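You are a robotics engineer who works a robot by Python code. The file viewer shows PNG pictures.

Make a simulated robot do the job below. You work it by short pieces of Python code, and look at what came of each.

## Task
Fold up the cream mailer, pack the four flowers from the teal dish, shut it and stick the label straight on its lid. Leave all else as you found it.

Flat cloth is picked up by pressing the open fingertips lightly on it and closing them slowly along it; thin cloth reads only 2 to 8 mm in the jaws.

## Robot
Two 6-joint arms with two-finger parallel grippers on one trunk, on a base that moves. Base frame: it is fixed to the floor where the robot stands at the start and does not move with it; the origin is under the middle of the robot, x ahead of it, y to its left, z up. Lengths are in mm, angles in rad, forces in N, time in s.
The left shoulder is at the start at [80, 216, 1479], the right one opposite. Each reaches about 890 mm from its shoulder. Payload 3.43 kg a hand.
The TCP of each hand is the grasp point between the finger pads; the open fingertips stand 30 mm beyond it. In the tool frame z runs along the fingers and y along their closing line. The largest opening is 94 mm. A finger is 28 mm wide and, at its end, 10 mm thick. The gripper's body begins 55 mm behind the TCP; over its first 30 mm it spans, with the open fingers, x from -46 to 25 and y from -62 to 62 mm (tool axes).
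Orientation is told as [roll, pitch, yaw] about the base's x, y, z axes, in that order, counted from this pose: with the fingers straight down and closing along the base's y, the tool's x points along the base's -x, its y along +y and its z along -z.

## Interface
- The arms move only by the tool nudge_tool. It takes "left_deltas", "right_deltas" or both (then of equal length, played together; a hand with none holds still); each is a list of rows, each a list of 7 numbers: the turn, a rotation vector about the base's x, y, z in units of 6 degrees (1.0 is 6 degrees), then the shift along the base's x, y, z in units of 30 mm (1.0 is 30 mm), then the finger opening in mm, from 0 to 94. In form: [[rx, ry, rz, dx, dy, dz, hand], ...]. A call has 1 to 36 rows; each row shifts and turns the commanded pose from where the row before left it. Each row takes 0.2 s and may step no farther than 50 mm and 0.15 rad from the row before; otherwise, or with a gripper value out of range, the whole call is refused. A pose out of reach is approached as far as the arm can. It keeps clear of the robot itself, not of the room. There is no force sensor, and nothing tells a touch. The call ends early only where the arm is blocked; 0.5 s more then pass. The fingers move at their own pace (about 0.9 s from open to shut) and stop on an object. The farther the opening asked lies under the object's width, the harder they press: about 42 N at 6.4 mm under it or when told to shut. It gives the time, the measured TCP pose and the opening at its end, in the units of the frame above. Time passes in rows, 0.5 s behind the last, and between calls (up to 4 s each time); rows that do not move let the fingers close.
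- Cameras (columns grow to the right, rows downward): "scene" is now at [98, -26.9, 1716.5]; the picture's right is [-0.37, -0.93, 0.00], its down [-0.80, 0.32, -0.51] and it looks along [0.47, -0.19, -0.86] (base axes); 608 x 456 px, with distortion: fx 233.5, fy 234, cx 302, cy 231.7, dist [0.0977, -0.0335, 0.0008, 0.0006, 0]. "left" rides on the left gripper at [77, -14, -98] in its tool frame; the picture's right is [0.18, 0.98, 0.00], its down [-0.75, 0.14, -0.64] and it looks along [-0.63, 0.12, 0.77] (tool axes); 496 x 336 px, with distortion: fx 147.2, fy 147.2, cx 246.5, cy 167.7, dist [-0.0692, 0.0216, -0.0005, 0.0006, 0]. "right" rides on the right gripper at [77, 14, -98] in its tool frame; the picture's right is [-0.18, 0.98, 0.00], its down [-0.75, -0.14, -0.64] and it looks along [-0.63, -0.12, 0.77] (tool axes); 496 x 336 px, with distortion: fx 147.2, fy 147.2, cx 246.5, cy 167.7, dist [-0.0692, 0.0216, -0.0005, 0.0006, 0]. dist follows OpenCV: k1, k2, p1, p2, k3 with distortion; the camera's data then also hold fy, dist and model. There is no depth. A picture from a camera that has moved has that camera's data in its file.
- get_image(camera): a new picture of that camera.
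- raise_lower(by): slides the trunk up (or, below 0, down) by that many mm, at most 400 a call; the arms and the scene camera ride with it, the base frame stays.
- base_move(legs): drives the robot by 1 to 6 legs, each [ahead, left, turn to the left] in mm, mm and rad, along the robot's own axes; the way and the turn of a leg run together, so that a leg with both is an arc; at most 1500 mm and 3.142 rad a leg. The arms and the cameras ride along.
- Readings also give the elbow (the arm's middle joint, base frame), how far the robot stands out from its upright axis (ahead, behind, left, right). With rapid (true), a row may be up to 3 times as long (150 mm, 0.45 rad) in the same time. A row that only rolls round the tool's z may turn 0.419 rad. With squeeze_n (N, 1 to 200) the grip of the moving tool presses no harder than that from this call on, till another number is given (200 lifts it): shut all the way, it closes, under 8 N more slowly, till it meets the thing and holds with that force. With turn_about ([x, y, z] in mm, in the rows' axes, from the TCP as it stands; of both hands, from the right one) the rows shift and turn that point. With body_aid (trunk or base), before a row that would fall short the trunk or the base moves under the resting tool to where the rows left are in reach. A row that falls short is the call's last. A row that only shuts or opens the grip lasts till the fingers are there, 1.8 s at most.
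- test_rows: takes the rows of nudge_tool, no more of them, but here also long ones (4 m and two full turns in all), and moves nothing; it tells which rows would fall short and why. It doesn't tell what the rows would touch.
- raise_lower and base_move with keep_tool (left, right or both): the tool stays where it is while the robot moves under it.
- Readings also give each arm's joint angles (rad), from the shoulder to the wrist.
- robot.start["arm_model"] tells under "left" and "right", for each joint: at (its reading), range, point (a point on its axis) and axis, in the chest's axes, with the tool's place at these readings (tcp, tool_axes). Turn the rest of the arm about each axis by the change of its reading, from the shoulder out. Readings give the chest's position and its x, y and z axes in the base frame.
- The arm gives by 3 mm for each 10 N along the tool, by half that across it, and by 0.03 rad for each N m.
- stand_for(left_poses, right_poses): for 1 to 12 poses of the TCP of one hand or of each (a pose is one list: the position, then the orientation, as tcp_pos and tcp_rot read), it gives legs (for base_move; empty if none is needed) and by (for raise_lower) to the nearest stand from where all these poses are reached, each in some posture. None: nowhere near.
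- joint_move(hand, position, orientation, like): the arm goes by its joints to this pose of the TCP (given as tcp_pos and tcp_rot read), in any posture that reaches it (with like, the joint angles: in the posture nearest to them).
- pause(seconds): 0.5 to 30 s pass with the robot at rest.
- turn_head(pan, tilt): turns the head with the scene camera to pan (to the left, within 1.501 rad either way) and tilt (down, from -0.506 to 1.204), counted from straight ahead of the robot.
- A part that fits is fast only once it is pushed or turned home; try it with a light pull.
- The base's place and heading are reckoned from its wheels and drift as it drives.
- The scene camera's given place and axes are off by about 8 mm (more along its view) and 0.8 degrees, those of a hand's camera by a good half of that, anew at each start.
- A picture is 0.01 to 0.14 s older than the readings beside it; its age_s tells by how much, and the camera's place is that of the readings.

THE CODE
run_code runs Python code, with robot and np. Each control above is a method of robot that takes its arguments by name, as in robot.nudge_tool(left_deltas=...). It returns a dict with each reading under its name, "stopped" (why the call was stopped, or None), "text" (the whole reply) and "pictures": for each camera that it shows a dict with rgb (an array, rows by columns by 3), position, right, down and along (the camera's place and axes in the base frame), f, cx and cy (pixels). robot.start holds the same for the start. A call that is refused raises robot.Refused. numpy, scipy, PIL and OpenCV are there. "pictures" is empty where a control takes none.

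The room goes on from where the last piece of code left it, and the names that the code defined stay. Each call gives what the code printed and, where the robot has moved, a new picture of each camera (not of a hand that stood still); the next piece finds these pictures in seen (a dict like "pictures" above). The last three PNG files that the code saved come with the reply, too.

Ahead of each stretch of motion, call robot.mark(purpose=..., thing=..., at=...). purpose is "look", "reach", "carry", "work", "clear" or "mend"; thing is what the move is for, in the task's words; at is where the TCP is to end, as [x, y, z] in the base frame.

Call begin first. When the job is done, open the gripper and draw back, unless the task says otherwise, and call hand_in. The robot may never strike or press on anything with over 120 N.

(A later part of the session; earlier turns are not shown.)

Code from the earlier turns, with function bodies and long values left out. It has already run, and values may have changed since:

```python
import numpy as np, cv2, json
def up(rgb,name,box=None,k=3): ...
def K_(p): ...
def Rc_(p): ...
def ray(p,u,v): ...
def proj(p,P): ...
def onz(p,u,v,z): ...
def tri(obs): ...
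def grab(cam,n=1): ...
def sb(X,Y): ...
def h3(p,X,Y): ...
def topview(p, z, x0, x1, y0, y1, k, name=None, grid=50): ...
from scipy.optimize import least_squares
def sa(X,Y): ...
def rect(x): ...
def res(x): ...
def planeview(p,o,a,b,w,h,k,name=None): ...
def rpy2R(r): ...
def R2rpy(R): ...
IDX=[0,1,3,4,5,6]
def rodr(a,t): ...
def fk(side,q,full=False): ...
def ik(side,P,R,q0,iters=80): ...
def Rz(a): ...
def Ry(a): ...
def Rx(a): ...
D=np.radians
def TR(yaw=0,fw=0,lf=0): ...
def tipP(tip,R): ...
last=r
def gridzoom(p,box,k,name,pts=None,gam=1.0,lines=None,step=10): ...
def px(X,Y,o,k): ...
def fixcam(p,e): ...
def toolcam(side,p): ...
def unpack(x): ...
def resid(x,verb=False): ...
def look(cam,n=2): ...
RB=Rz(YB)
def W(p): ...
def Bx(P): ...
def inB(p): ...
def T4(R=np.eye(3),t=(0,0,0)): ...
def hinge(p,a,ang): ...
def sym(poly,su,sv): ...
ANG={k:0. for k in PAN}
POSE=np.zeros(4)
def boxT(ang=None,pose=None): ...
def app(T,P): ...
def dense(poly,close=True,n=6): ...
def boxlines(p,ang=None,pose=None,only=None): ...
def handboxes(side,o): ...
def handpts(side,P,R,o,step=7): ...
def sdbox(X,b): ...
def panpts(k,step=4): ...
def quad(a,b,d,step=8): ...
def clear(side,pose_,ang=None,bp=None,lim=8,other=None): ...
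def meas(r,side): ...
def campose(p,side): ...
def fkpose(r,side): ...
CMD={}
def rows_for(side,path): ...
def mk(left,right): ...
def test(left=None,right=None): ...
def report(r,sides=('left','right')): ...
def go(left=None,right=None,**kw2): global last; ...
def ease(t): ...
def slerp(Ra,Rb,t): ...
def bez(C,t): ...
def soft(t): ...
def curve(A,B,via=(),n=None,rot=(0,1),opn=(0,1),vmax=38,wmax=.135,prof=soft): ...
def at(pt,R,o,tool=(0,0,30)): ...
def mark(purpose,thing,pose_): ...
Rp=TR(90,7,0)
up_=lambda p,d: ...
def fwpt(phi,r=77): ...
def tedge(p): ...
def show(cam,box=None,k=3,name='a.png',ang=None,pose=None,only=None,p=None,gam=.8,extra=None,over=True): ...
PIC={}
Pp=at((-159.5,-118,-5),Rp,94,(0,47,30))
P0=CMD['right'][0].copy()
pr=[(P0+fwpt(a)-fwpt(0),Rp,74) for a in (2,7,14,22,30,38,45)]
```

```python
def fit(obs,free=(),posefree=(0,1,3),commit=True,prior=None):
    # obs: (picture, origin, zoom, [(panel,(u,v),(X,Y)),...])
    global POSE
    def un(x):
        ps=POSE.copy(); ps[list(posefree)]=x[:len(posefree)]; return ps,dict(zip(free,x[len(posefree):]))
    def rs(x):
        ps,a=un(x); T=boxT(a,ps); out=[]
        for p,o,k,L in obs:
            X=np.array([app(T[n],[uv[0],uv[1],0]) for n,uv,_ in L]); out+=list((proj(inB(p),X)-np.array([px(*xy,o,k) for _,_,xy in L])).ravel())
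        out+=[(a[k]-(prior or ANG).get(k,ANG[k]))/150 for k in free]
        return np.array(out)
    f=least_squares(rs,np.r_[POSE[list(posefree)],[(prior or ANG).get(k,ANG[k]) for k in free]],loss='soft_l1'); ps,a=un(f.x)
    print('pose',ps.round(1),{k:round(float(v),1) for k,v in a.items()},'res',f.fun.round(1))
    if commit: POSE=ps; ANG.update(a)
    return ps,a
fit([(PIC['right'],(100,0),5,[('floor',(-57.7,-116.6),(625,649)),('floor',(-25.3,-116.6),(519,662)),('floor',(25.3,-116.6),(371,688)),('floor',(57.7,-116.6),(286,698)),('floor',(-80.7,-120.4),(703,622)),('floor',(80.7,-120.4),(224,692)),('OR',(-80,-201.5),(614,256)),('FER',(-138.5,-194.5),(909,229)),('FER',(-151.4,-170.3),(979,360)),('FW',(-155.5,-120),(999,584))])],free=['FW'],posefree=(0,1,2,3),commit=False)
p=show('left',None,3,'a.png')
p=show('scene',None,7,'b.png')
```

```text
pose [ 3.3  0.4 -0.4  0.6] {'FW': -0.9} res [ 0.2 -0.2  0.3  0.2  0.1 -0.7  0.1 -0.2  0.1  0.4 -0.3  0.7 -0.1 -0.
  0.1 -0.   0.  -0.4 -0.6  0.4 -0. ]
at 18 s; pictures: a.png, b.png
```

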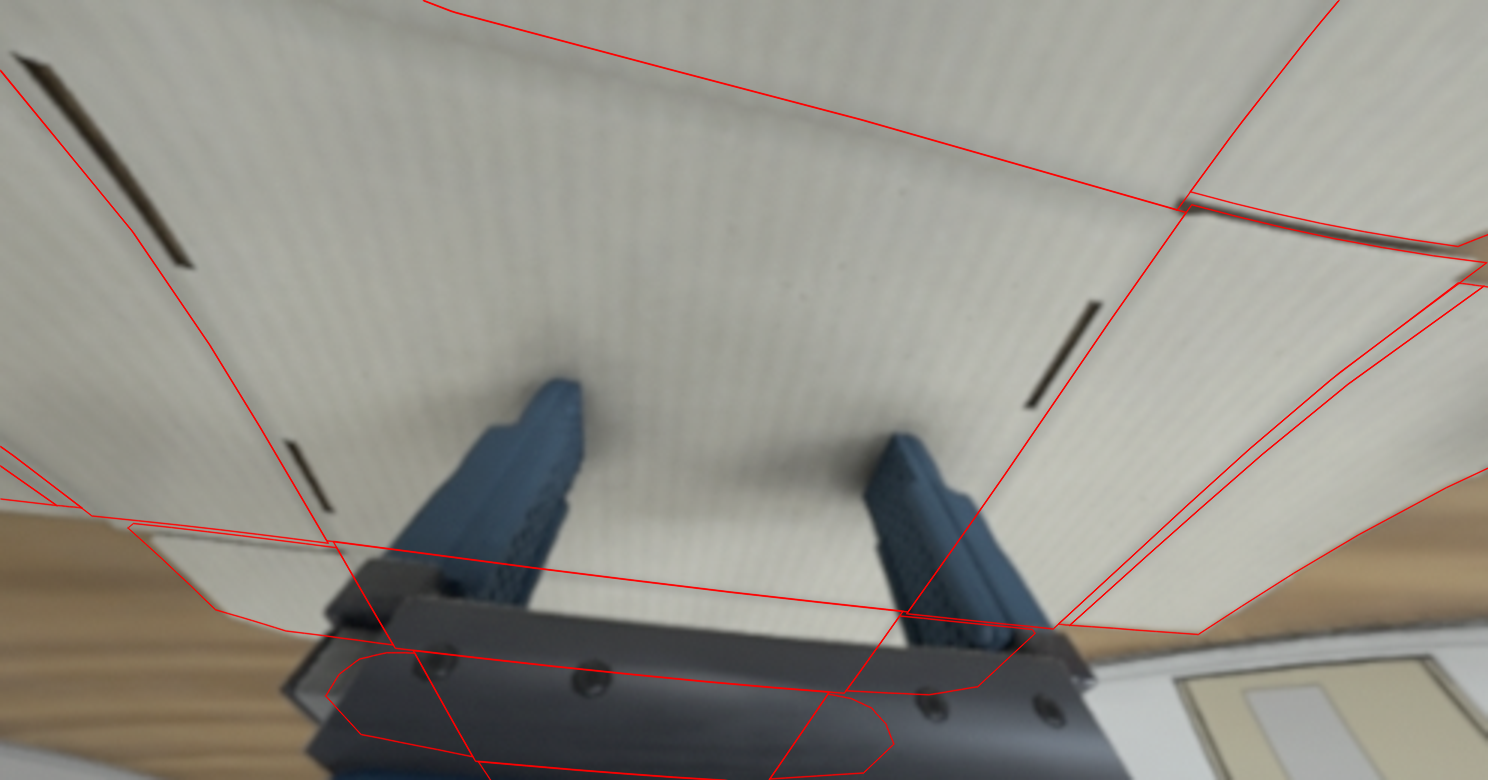

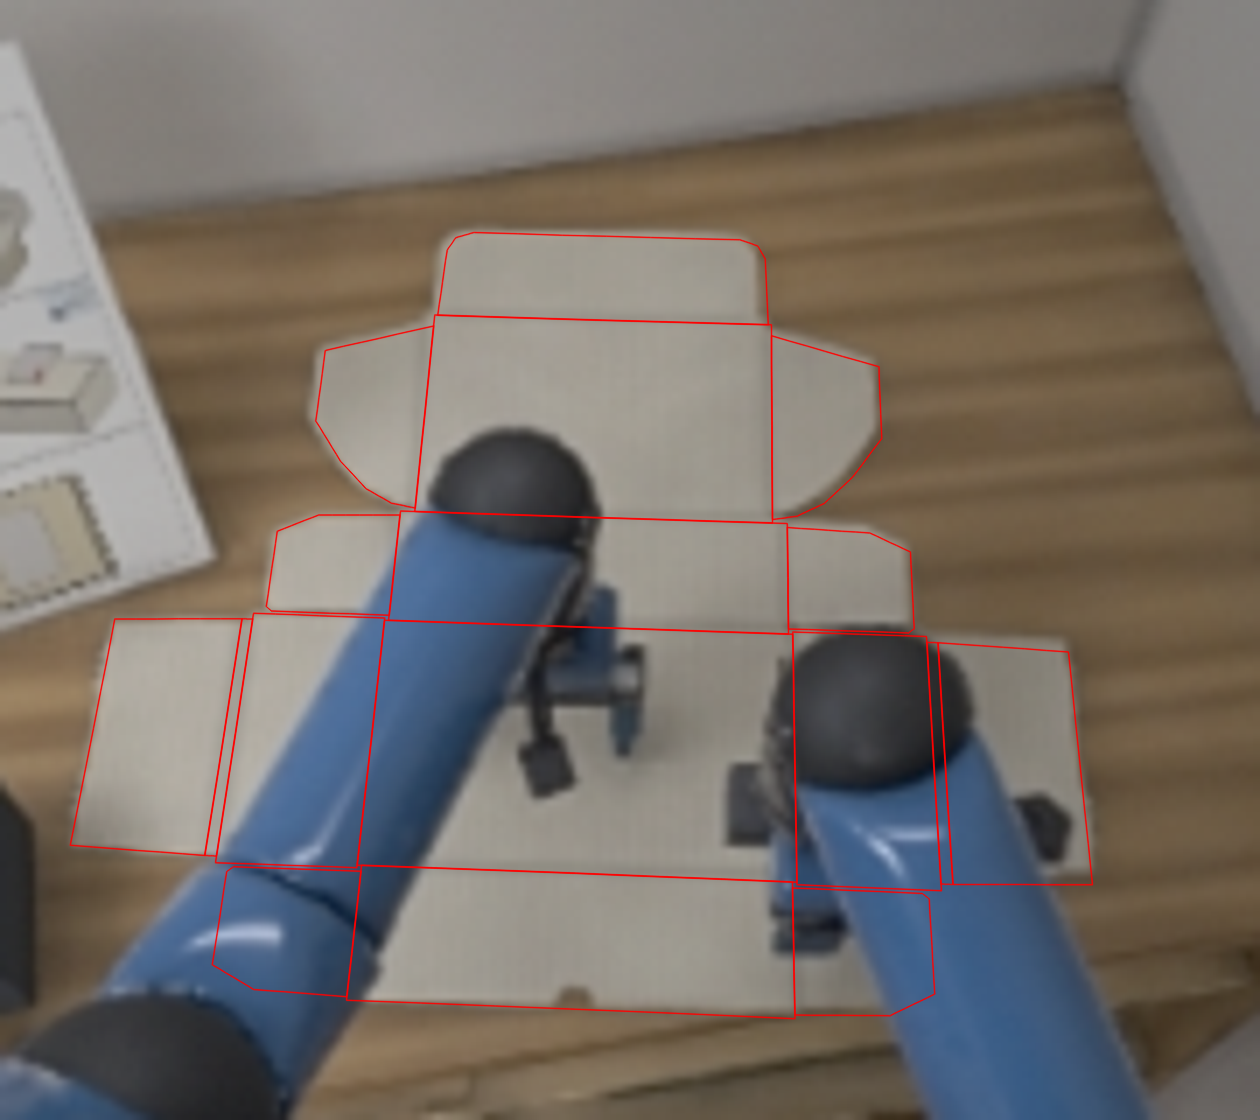

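```python
POSE=np.array([2.4,0.3,0,0.9])
def L_(p): return app(boxT()['floor'],p)
def RL(R): return Rz(D(POSE[3]))@R
CMD['right'][0]=CMD['right'][0]+[-.3,-.3,-0.6]
Rp=RL(TR(90,2,0))
Pp=at(L_((-158.5,-86,-1.2)),Rp,94,(0,47,30))
print(clear('right',Pp,other=CMD['left']))
mark("mend","front wall of the cream mailer",Pp)
pr=curve(CMD['right'],Pp,via=[Pp[0]+[0,0,45],Pp[0]+[0,0,8]],n=8,opn=(0,.3))
pl=curve(CMD['left'],up_(CMD['left'],(0,0,-3)),n=8)
r=go(pl,pr)
r=go(None,[(Pp[0],Rp,60)],squeeze_n=2)
p=show('right',(100,0,380,220),5,'a.png',extra=tedge)
```

```text
{'floor': ('f-', 2.2), 'FW': ('f+', 3.0), 'OTHER': ('body', 22.0)}
left: cmd [ 5. 30. 23.] meas-cmd [ 0.9 -1.5  9. ] fk-cmd [ 1.3 -1.7 10. ] rot [ 0.  -0.1  0.5] open 94.0 (cmd 94) q [-0.49  0.36  1.15  0.   -1.51  0.36]
right: cmd [-108.8  -87.5   30.4] meas-cmd [-0.1  0.5  0.5] fk-cmd [-0.8 -0.3  0.6] rot [-0.1 -0.1  0.1] open 93.5 (cmd 94) q [-0.37 -0.14  1.77 -0.02 -1.6  -1.09]
t 19.4 stopped None chest [277.8, -290.1, 1419.2]
left: cmd [ 5. 30. 23.] meas-cmd [ 1.  -1.5  9. ] fk-cmd [ 1.1 -1.8 10. ] rot [ 0.  -0.2  0.5] open 94.0 (cmd 94) q [-0.49  0.36  1.15  0.   -1.51  0.36]
right: cmd [-108.8  -87.5   30.4] meas-cmd [-2.3  0.1  0. ] fk-cmd [-2.2 -0.5  0.2] rot [-0.1  0.1 -0. ] open 85.5 (cmd 60) q [-0.36 -0.14  1.77 -0.01 -1.6  -1.09]
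t 24.6 stopped None chest [277.5, -290.4, 1419.1]
at 25 s; pictures: scene, right, a.png
```

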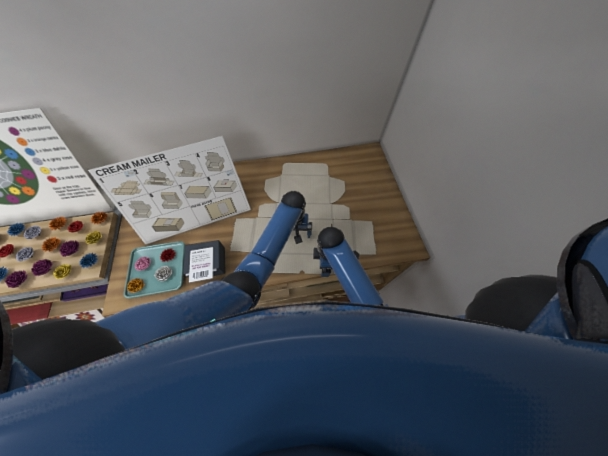

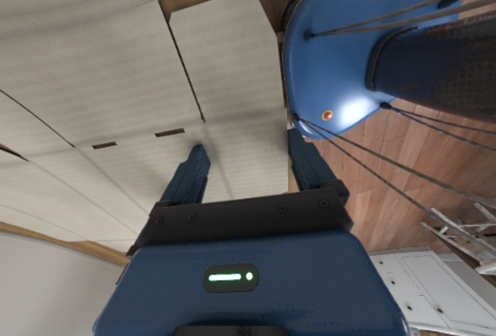

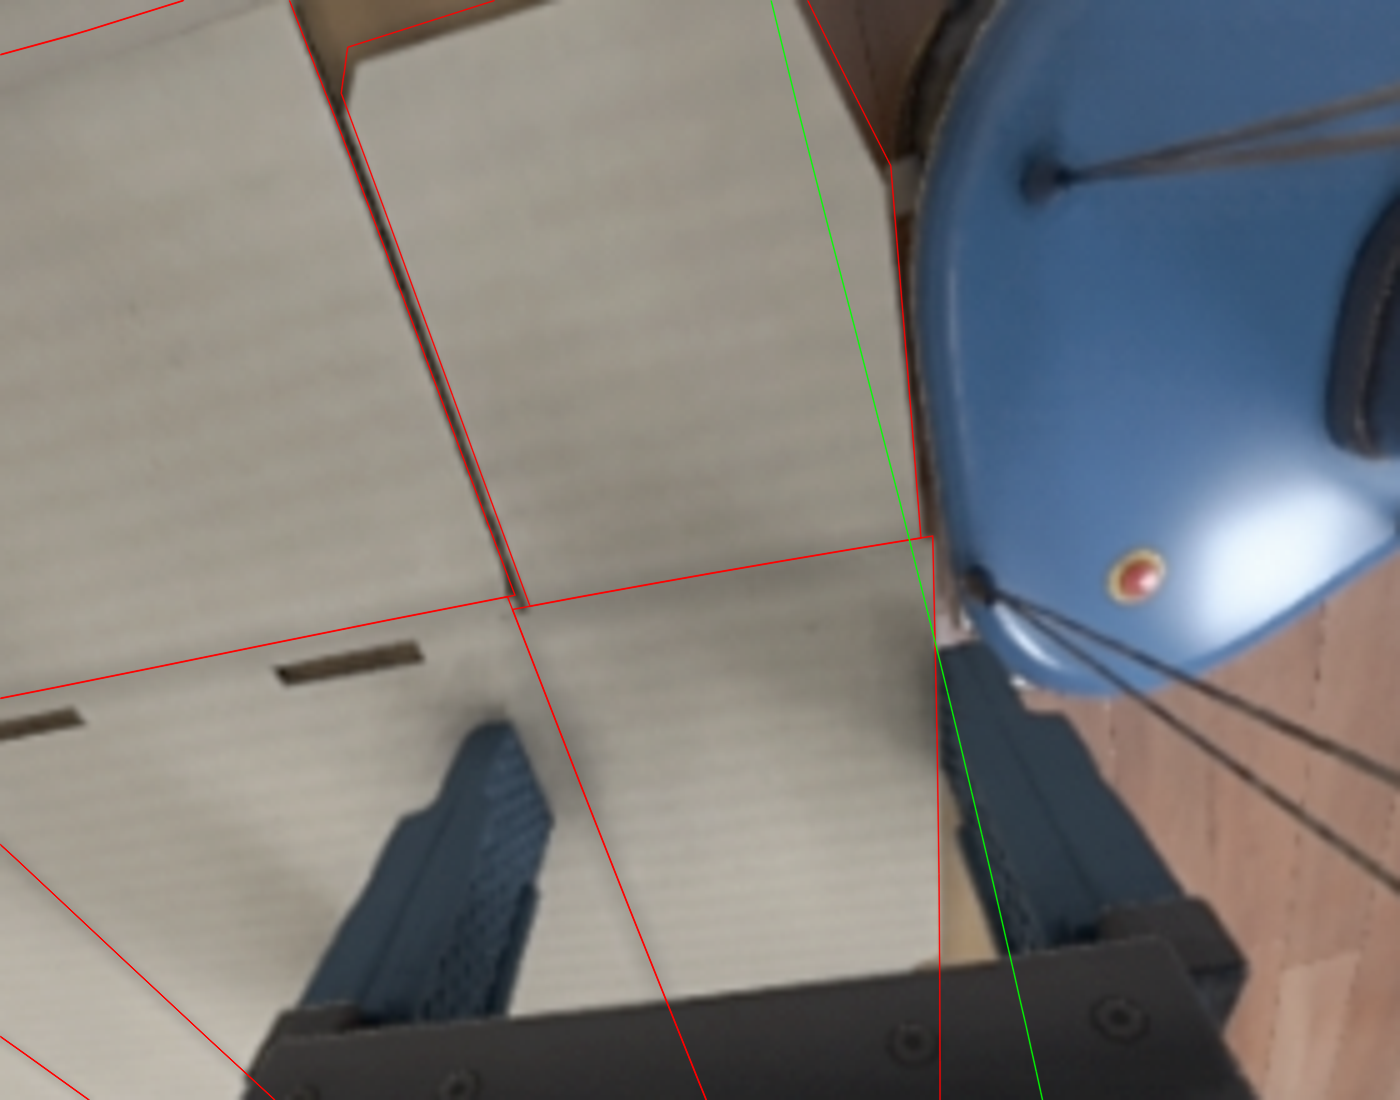

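```python
P0=CMD['right'][0].copy()
def arcp(a): return P0+RL(np.eye(3))@(fwpt(a)-fwpt(0))
pr=[(arcp(a),Rp,60) for a in (1.5,5,9.5,14)]
mark("work","fold up the front wall",pr[-1])
r=go(None,pr)
p=show('right',(100,0,380,220),5,'a.png',ang={'FW':14})
```

```text
left: cmd [ 5. 30. 23.] meas-cmd [ 1.2 -1.5  8.9] fk-cmd [ 1.4 -1.9  9.8] rot [ 0.  -0.2  0.5] open 93.9 (cmd 94) q [-0.49  0.36  1.15  0.   -1.51  0.36]
right: cmd [-106.5  -87.4   49. ] meas-cmd [-1.9 -0.6  0.4] fk-cmd [-1.7 -1.1  1. ] rot [ 0.2 -0.2  0. ] open 73.0 (cmd 60) q [-0.36 -0.14  1.83 -0.01 -1.65 -1.09]
t 26.7 stopped None chest [278.0, -290.4, 1419.1]
at 27 s; pictures: scene, right, a.png
```

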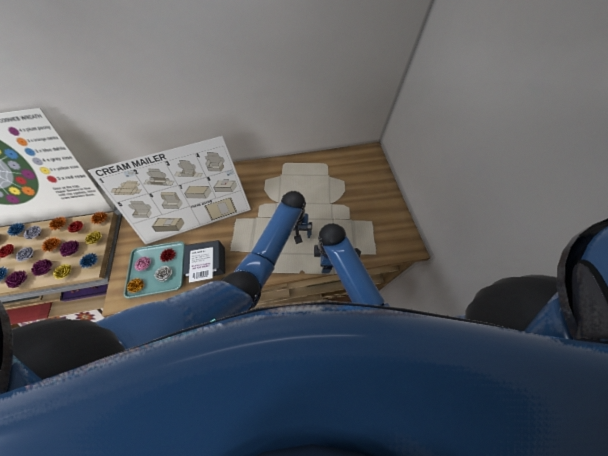

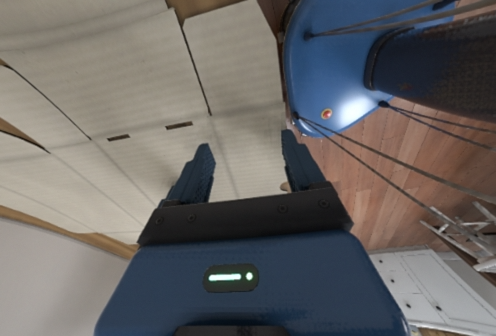

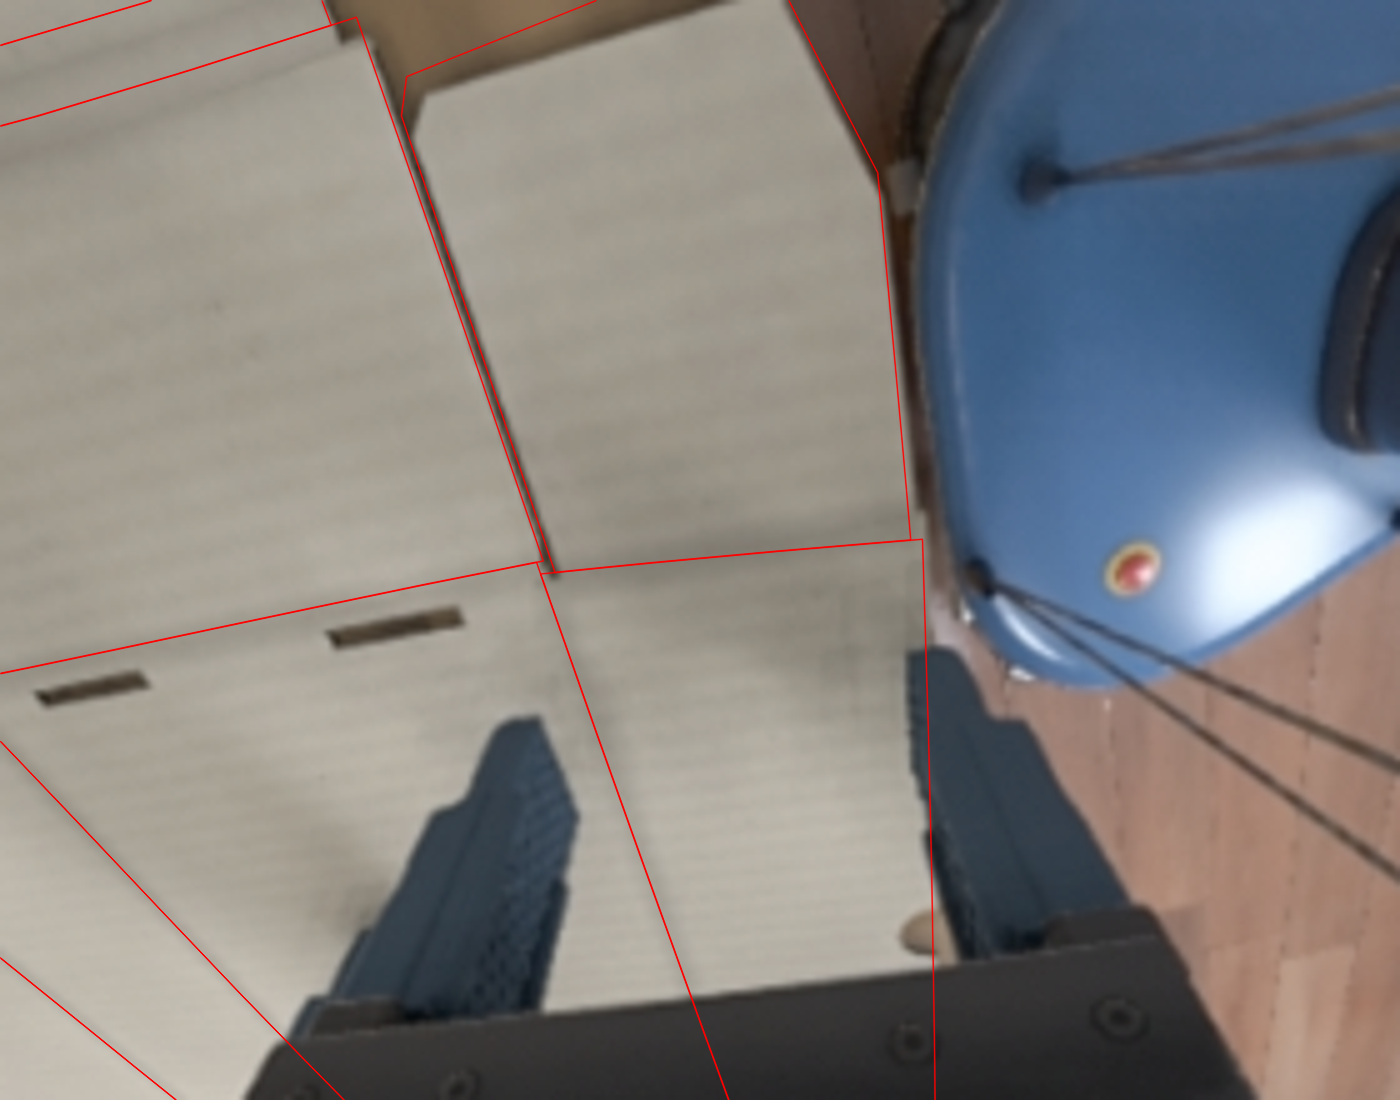

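```python
bp=POSE+[-25,0,0,0]
def Lb(p,bp): return Rz(D(bp[3]))@np.array(p,float)+bp[:3]
Rp=RL(TR(90,25,0))
Pp=at((-166,-88,-32),Rp,94,(0,47,30))
Hh=up_(CMD['left'],(-25,0,0))
A=(CMD['right'][0],CMD['right'][1],73.)
pr=curve(A,Pp,via=[A[0]+[-55,0,22],Pp[0]+[-45,0,5]],n=10,rot=(0,.7),opn=(0,.2))
pl=curve(CMD['left'],Hh,n=10)
for i,(a,b_) in enumerate(zip(pr,pl)):
    print(i,a[0].round(0),(a[0]+a[1]@[0,a[2]/2,30]).round(0),clear('right',a,bp=POSE+np.r_[b_[0]-CMD['left'][0],0],other=b_))
test(pl,pr)
for a in pr[::3]+[Pp]:
    C=np.array(last['chest axes']).T
    q,e_=ik('right',C.T@(W(a[0])-last['chest position']),C.T@RB@a[1],last['right_joint angles']); print(q[IDX].round(2),round(e_,1))
```

```text
0 [-111.  -87.   51.] [-147.  -88.   19.] {'OTHER': ('body', 23.4)}
1 [-123.  -87.   54.] [-162.  -88.   20.] {}
2 [-139.  -87.   54.] [-180.  -88.   17.] {}
3 [-151.  -87.   50.] [-190.  -88.    9.] {}
4 [-159.  -87.   42.] [-194.  -88.   -1.] {}
5 [-161.  -87.   33.] [-193.  -88.  -13.] {}
6 [-157.  -88.   25.] [-187.  -88.  -22.] {}
7 [-148.  -88.   18.] [-178.  -88.  -29.] {}
8 [-140.  -88.   16.] [-169.  -88.  -32.] {'FW': ('f+b', 7.3)}
9 [-136.  -88.   15.] [-166.  -88.  -32.] {'floor': ('f-', 7.8), 'FW': ('f+b', 3.8)}
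left_deltas 10 rows, max step 3.3 mm 0.0 rad
right_deltas 10 rows, max step 16.0 mm 0.076 rad
every row is in reach
[-0.37 -0.15  1.84 -0.02 -1.64 -1.08] 0.0
[-0.54 -0.34  1.97 -0.15 -1.44 -0.91] 0.0
[-0.67 -0.41  1.91 -0.33 -1.19 -0.71] 0.0
[-0.6  -0.37  1.84 -0.31 -1.16 -0.78] 0.0
[-0.6  -0.37  1.84 -0.31 -1.16 -0.78] 0.0
at 27 s; pictures: scene, right
```

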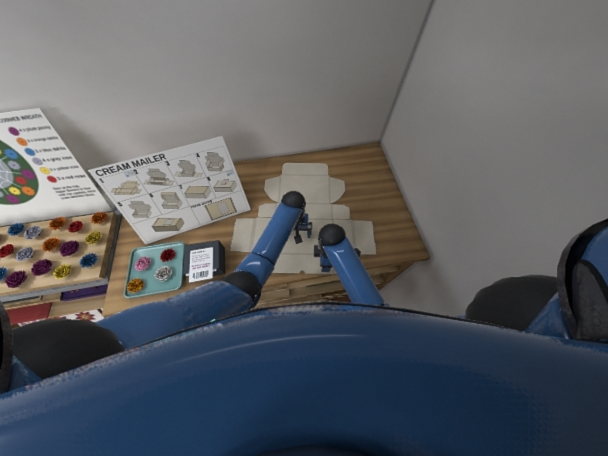

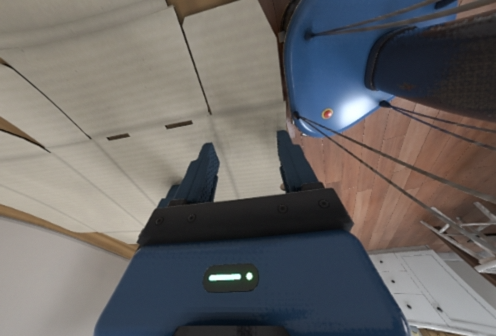

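```python
pr=[(a[0],a[1],94.) for a in pr]
mark("mend","front wall of the cream mailer",Pp)
r=go(pl,pr,squeeze_n=200)
POSE=bp.copy()
p=show('right',(100,0,380,220),5,'a.png',extra=tedge)
p=show('left',None,3,'b.png')
```

```text
left: cmd [-20.  30.  23.] meas-cmd [ 3.9 -1.1  8.6] fk-cmd [ 4.5 -1.7  9.4] rot [ 0.1 -0.6  0.4] open 93.9 (cmd 94) q [-0.51  0.29  1.26 -0.   -1.54  0.38]
right: cmd [-136.1  -87.5   15.1] meas-cmd [-0.9 -1.1 -0.3] fk-cmd [-0.6 -1.2 -0.5] rot [-0.   0.1  0.1] open 94.0 (cmd 94) q [-0.6  -0.37  1.85 -0.3  -1.16 -0.78]
t 29.7 stopped None chest [279.6, -289.8, 1419.0]
at 30 s; pictures: scene, right, left, a.png, b.png
```

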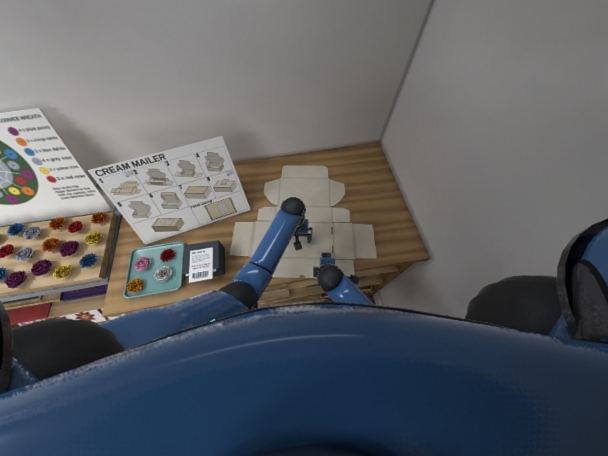

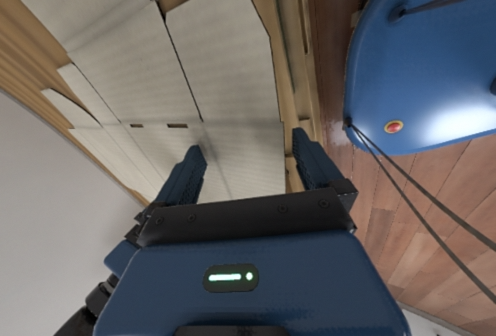

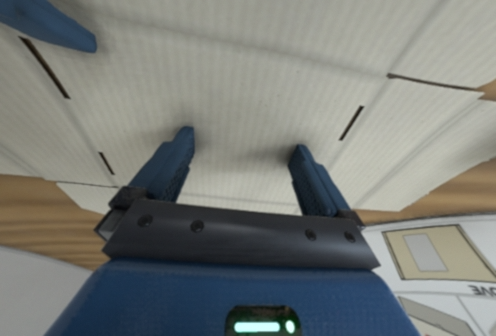

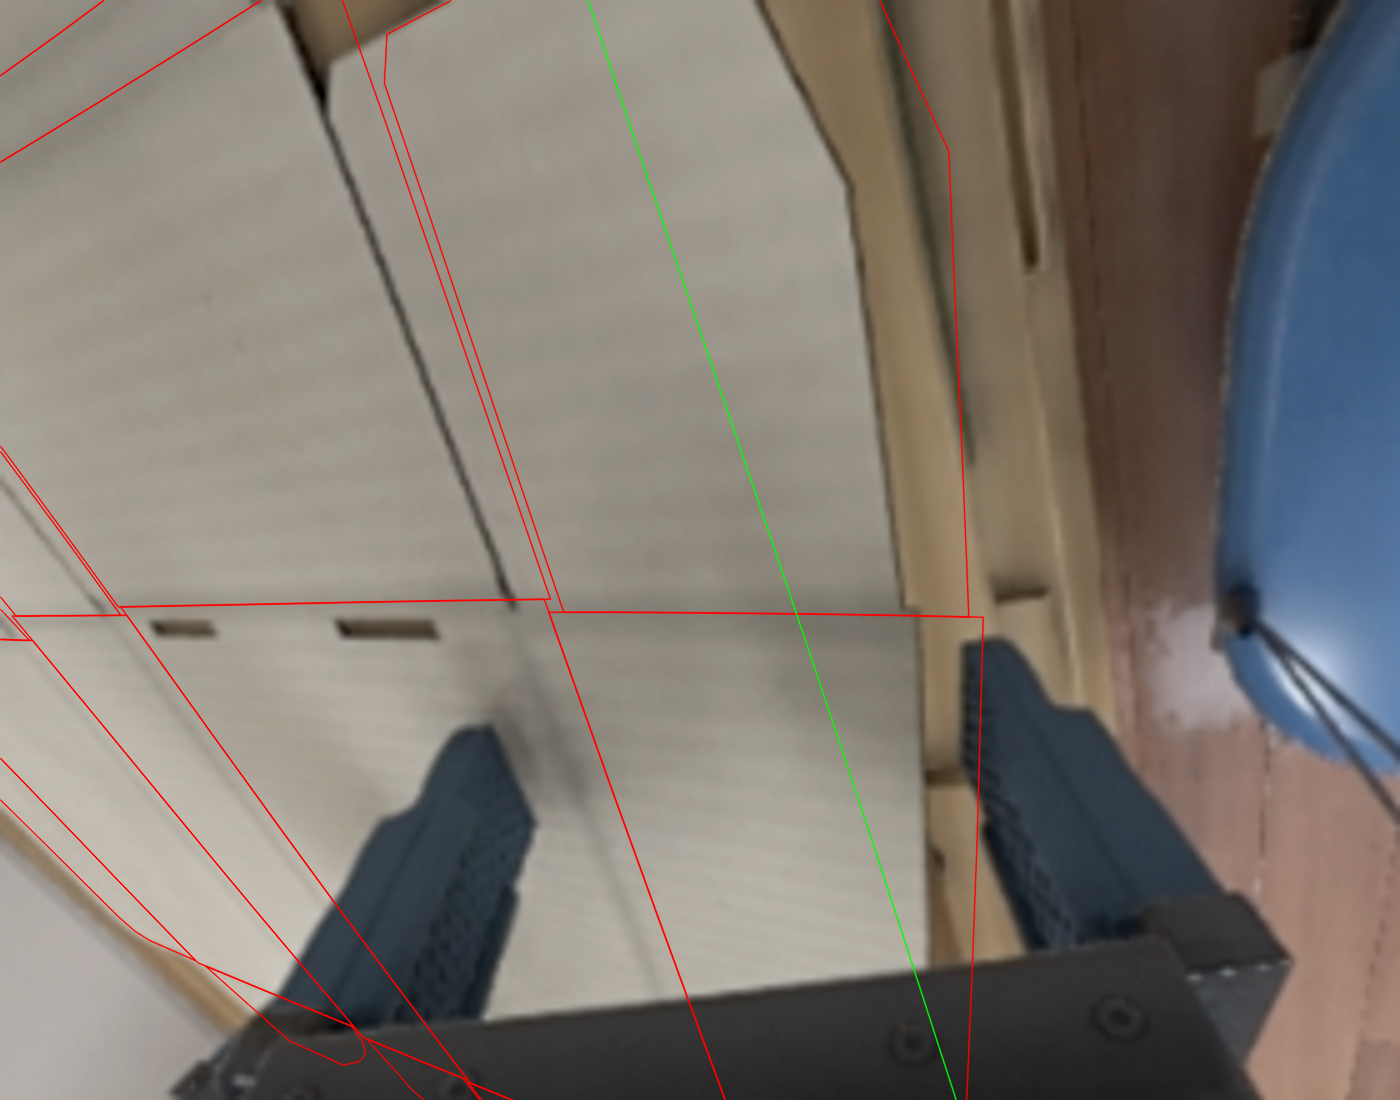

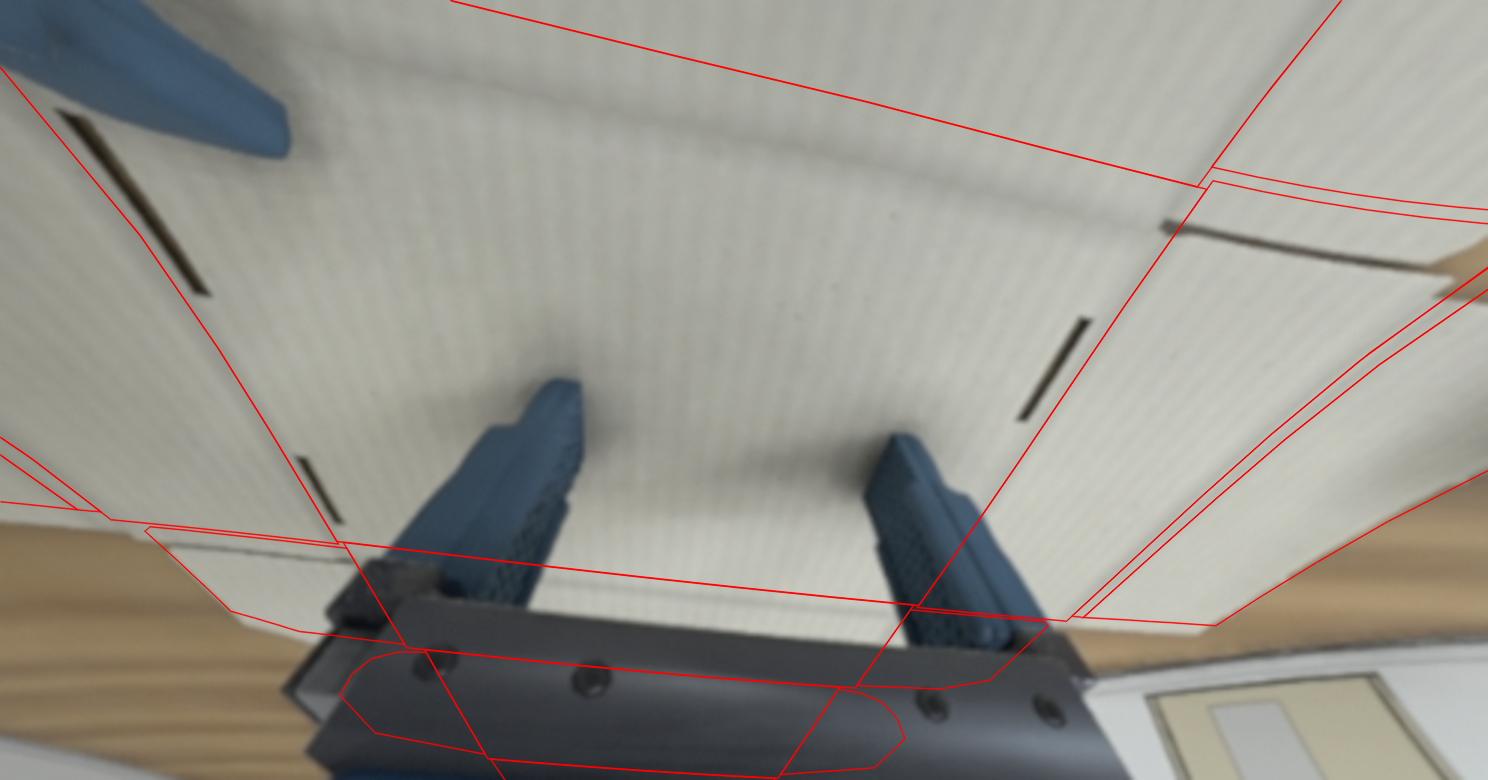

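```python
fit([(PIC['left'],(0,0),3,[('floor',(-57.7,116.6),(1087,319)),('floor',(-25.3,116.6),(1022,420)),('floor',(-25.3,-116.6),(203,294)),('floor',(25.3,-116.6),(301,457)),('floor',(57.7,-116.6),(339,523)),('floor',(-80.7,120.4),(1163,225))]),
     (PIC['right'],(100,0),5,[('floor',(-57.7,-116.6),(437,630)),('floor',(-25.3,-116.6),(337,629)),('floor',(25.3,-116.6),(215,629)),('floor',(57.7,-116.6),(152,628)),('floor',(-80.7,-120.4),(514,608)),('FW',(-155.5,-120),(917,610)),('FER',(-151.4,-170.3),(849,186))])],free=['FW'])
ANG['FW']=0
def fwp(phi,r,v=-88,off=1.0): # point on the outer face of the front wall
    a=D(phi); return L_((-78.5-r*np.cos(a)-off*np.sin(a),v,r*np.sin(a)-off*np.cos(a)))
pr=[]
for phi,s_,tl,o in[(0,19,25,94),(5,19,25,94),(14,19,25,94),(26,20,25,90),(39,21,25,80),(52,22,25,70),(65,23,25,60)]:
    R=RL(TR(90,tl,0)); pr.append(at(fwp(phi,77),R,o,(0,o/2,30-s_)))
for phi,tl,o in[(78,19,55),(90,13,50),(100,8,50),(105,6,50)]:
    R=RL(TR(90,tl,0)); pr.append(at(fwp(phi,54),R,o,(0,o/2,30)))
phis=[0,5,14,26,39,52,65,78,90,100,105]
Hh=up_(CMD['left'],(3,0,0))
for phi,a in zip(phis,pr): print(phi,a[0].round(0),(a[0]+a[1]@[0,a[2]/2,30]).round(0),clear('right',a,{'FW':phi},other=Hh),clear('left',Hh,{'FW':phi}))
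test([Hh],pr)
```

```text
pose [-12.3   0.2   0.    0.9] {'FW': -0.7} res [ 1.4  0.6  1.1  1.1  0.5 -0.2 -0.2 -0.9  0.4  0.2  1.7  0.9 -0.1 -0.7
  0.  -0.6  0.  -0.7  0.  -0.6 -0.1  0.1 -1.3  0.1  0.6 -3.  -0. ]
0 [-128.  -90.   29.] [-158.  -90.  -18.] {'FW': ('f+', 0.4)} {'floor': ('f+', -4.8)}
5 [-128.  -90.   36.] [-158.  -90.  -12.] {'FW': ('f+', 0.5)} {'floor': ('f+', -4.8)}
14 [-126.  -90.   47.] [-156.  -90.    0.] {'FW': ('f+', 0.6)} {'floor': ('f+', -4.8)}
26 [-122.  -90.   61.] [-151.  -90.   15.] {'FW': ('f+', 0.8)} {'floor': ('f+', -4.8)}
39 [-117.  -89.   73.] [-141.  -90.   29.] {'FW': ('f+', 0.9)} {'floor': ('f+', -4.8)}
52 [-109.  -89.   82.] [-128.  -90.   40.] {'FW': ('f+', 1.0)} {'floor': ('f+', -4.8)}
65 [-99. -89.  88.] [-113.  -89.   49.] {'FW': ('f+', 1.0), 'OTHER': ('body', 19.0)} {'floor': ('f+', -4.8)}
78 [-85. -89.  90.] [-102.  -89.   53.] {'FW': ('f+', 1.4), 'OTHER': ('body', 10.6)} {'floor': ('f+', -4.8)}
90 [-73. -89.  89.] [-90. -89.  54.] {'FW': ('f+', 1.4), 'OTHER': ('body', 10.1)} {'floor': ('f+', -4.8)}
100 [-60. -89.  87.] [-81. -89.  53.] {'FW': ('f+', 1.4), 'OTHER': ('body', 9.7)} {'floor': ('f+', -4.8)}
105 [-55. -88.  85.] [-76. -89.  52.] {'FW': ('f+', 1.4), 'OTHER': ('body', 9.6)} {'floor': ('f+', -4.8)}
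left_deltas 11 rows, max step 3.0 mm 0.0 rad
right_deltas 11 rows, max step 15.9 mm 0.105 rad
every row is in reach
at 30 s; pictures: scene
```

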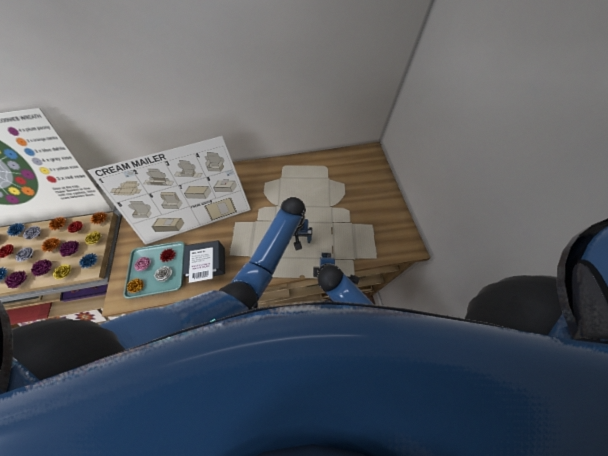

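```python
pr=[]
for phi,s_,tl,o in[(-1,18,25,94),(5,18,25,94),(14,18,25,94),(26,19,25,88),(39,21,25,80),(52,22,25,70),(65,23,25,60)]:
    R=RL(TR(90,tl,0)); pr.append(at(fwp(phi,77,-104),R,o,(0,o/2,30-s_)))
for phi,tl,o in[(78,19,55),(90,13,50),(100,8,50),(105,6,50)]:
    R=RL(TR(90,tl,0)); pr.append(at(fwp(phi,54,-104),R,o,(0,o/2,30)))
A=CMD['right']; pre=[((A[0]+pr[0][0])/2+[-1,0,-3],A[1],94.)]
mark("work","fold up the front wall",pr[-1])
r=go([Hh],pre+pr)
p=show('right',(100,0,380,220),5,'a.png',ang={'FW':105})
p=show('left',None,3,'b.png',ang={'FW':105})
```

```text
left: cmd [-17.  30.  23.] meas-cmd [ 1.9 -2.1  8.3] fk-cmd [ 2.4 -0.5  9.8] rot [ 0.1 -0.3  0.4] open 94.1 (cmd 94) q [-0.5   0.29  1.25 -0.   -1.54  0.38]
right: cmd [ -54.4 -104.5   84.9] meas-cmd [-2.6 -0.9  0.9] fk-cmd [-2.2 -0.2  1. ] rot [-0.   0.2  0.2] open 50.1 (cmd 50) q [-0.26 -0.06  1.86 -0.04 -1.7  -1.21]
t 32.4 stopped None chest [278.3, -288.9, 1419.6]
at 32 s; pictures: scene, right, a.png, b.png
```

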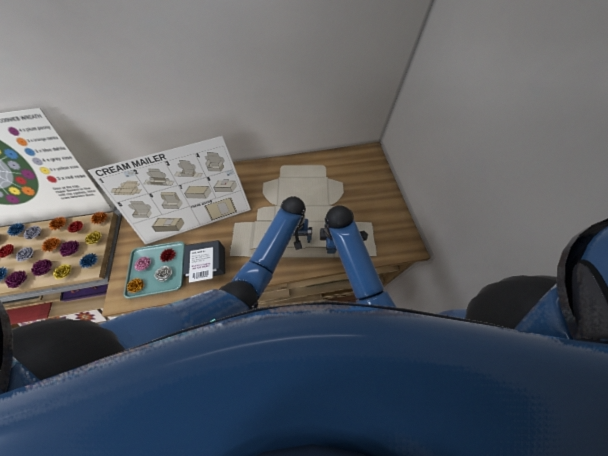

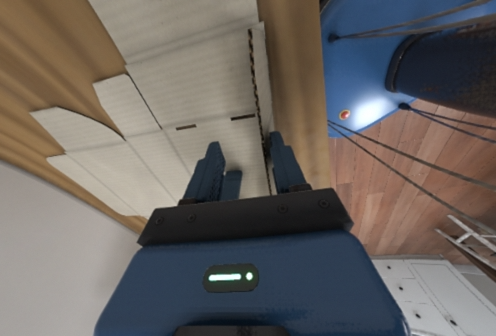

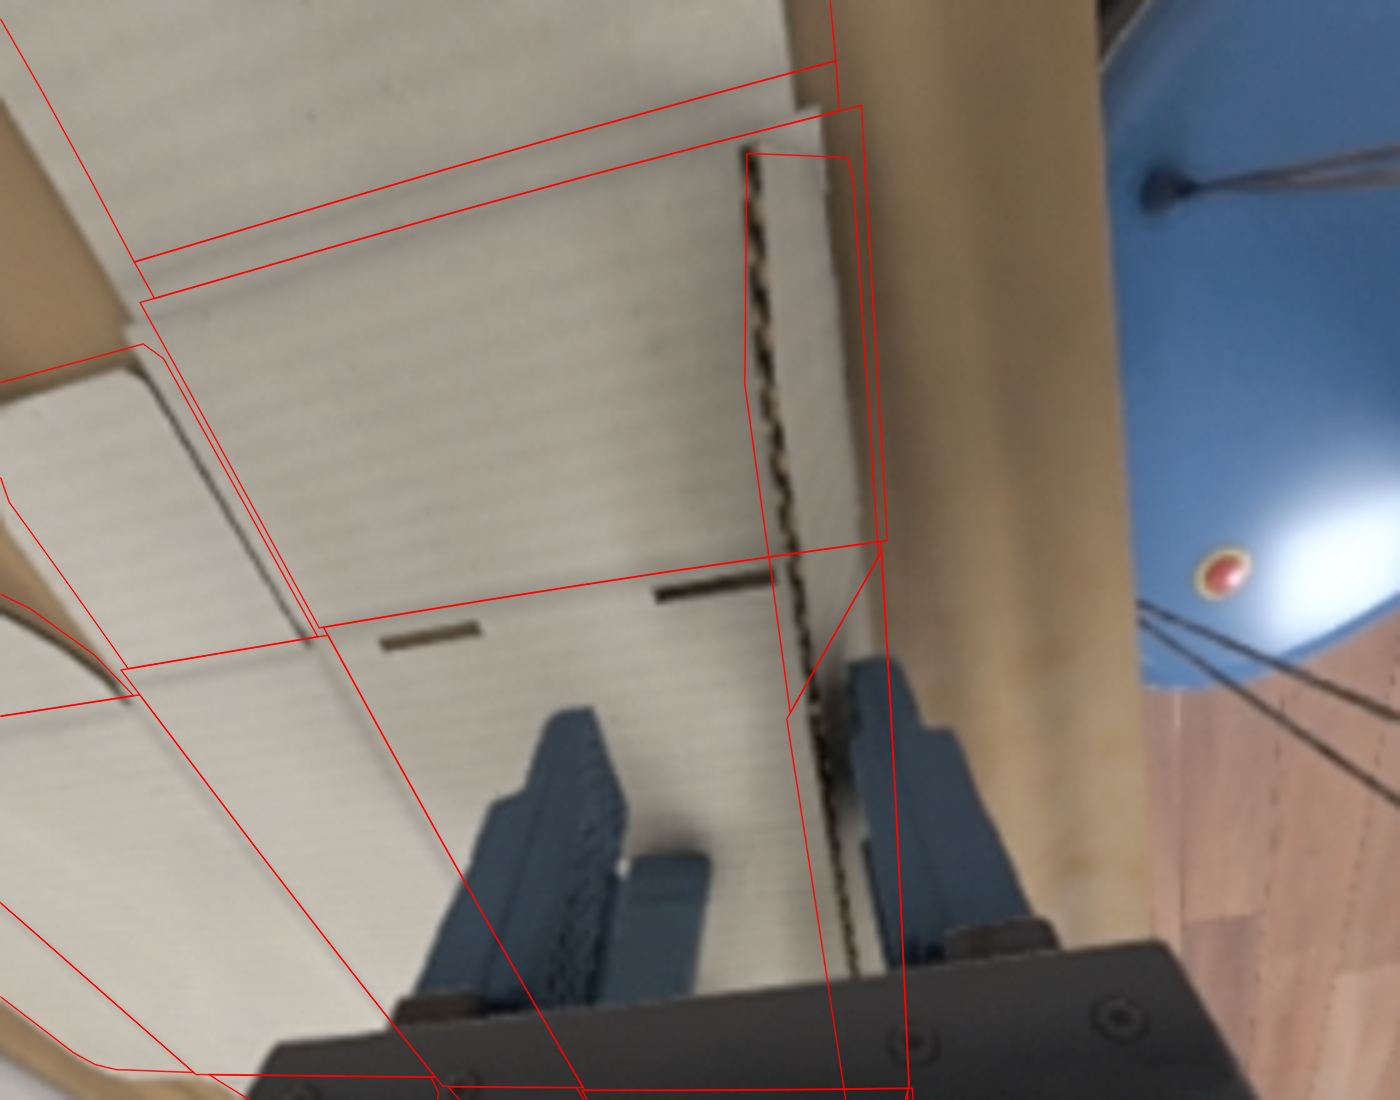

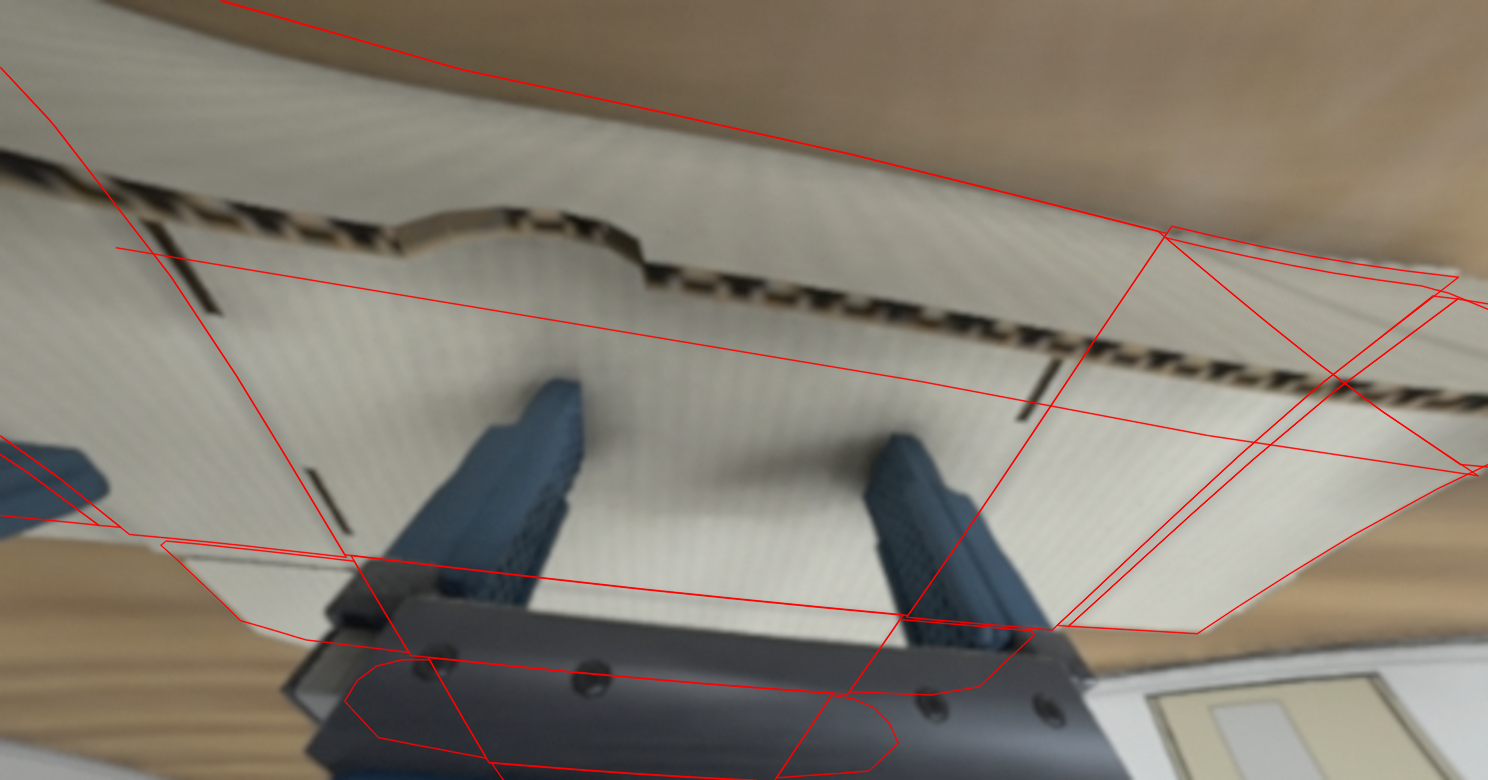

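```python
def fit(obs,free=(),posefree=(0,1,3),commit=True,prior=None,tie=None):
    global POSE
    def un(x):
        ps=POSE.copy(); ps[list(posefree)]=x[:len(posefree)]; a=dict(zip(free,x[len(posefree):]))
        for k1,k2 in (tie or {}).items(): a[k1]=a[k2]
        return ps,a
    pr_=dict(ANG); pr_.update(prior or {})
    def rs(x):
        ps,a=un(x); T=boxT(a,ps); out=[]
        for p,o,k,L in obs:
            q=inB(p)
            for n,uv,xy in L:
                t=px(*xy,o,k)
                if np.ndim(uv)==1: out+=list(proj(q,app(T[n],[uv[0],uv[1],uv[2] if len(uv)>2 else -.7]))[0]-t)
                else:
                    A_,B_=[app(T[n],[c[0],c[1],c[2] if len(c)>2 else -.7]) for c in uv]; d=ray(q,*t); nn=np.cross(A_-q['position'],B_-q['position'])
                    out.append(q['f']*(d@nn)/np.linalg.norm(nn))
        out+=[(a[k]-pr_[k])/150 for k in free]
        return np.array(out)
    f=least_squares(rs,np.r_[POSE[list(posefree)],[pr_[k] for k in free]],loss='soft_l1'); ps,a=un(f.x)
    print('pose',ps.round(1),{k:round(float(v),1) for k,v in a.items()},'res',f.fun.round(1))
    if commit: POSE=ps; ANG.update(a)
    return ps,a
FWT=((-155.5,-120),(-155.5,120))
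fit([(PIC['left'],(0,0),3,[('floor',(-25.3,116.6),(1022,420)),('floor',(-25.3,-116.6),(216,314)),('floor',(25.3,-116.6),(310,469)),('floor',(57.7,-116.6),(349,533)),('FW',FWT,(250,215)),('FW',FWT,(900,317))]),
     (PIC['right'],(100,0),5,[('floor',(-25.3,-116.6),(656,597)),('floor',(25.3,-116.6),(479,629)),('floor',(57.7,-116.6),(382,646)),('floor',(80.7,-120.4),(310,645)),('OR',(-80,-201.5),(817,107)),('FW',FWT,(832,830)),('FW',FWT,(853,970)),('FER',(-138.5,-194.5),(746,150))])],free=['FW','FER'],prior={'FW':100})
mark("clear","front wall of the cream mailer",CMD['right'])
r=go(None,[(CMD['right'][0],CMD['right'][1],94.)])
p=show('right',(100,0,380,220),5,'a.png',ang={'FW':85})
p=show('left',None,3,'b.png',ang={'FW':85})
```

```text
pose [-8.5  1.1  0.   2. ] {'FW': 97.8, 'FER': 0.3} res [-0.4  0.5  1.7 -1.2  0.6 -2.   0.5 -1.   0.1  0.5 -0.7 -0.1  0.2 -0.7
 -0.3 -0.5 -0.4 -0.3  0.2  0.8 -1.2 -1.1 -0.2 -0.7 -0.   0. ]
left: cmd [-17.  30.  23.] meas-cmd [ 1.9 -2.1  8.3] fk-cmd [ 2.4 -0.3  9.8] rot [ 0.  -0.3  0.3] open 94.1 (cmd 94) q [-0.5   0.29  1.25 -0.   -1.54  0.38]
right: cmd [ -54.4 -104.5   84.9] meas-cmd [-0.8 -1.  -0.2] fk-cmd [-1.4 -0.1  1.3] rot [0.2 0.3 0.3] open 93.9 (cmd 94) q [-0.26 -0.06  1.85 -0.03 -1.7  -1.21]
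t 33.7 stopped None chest [278.4, -289.3, 1419.6]
at 34 s; pictures: scene, right, a.png, b.png
```

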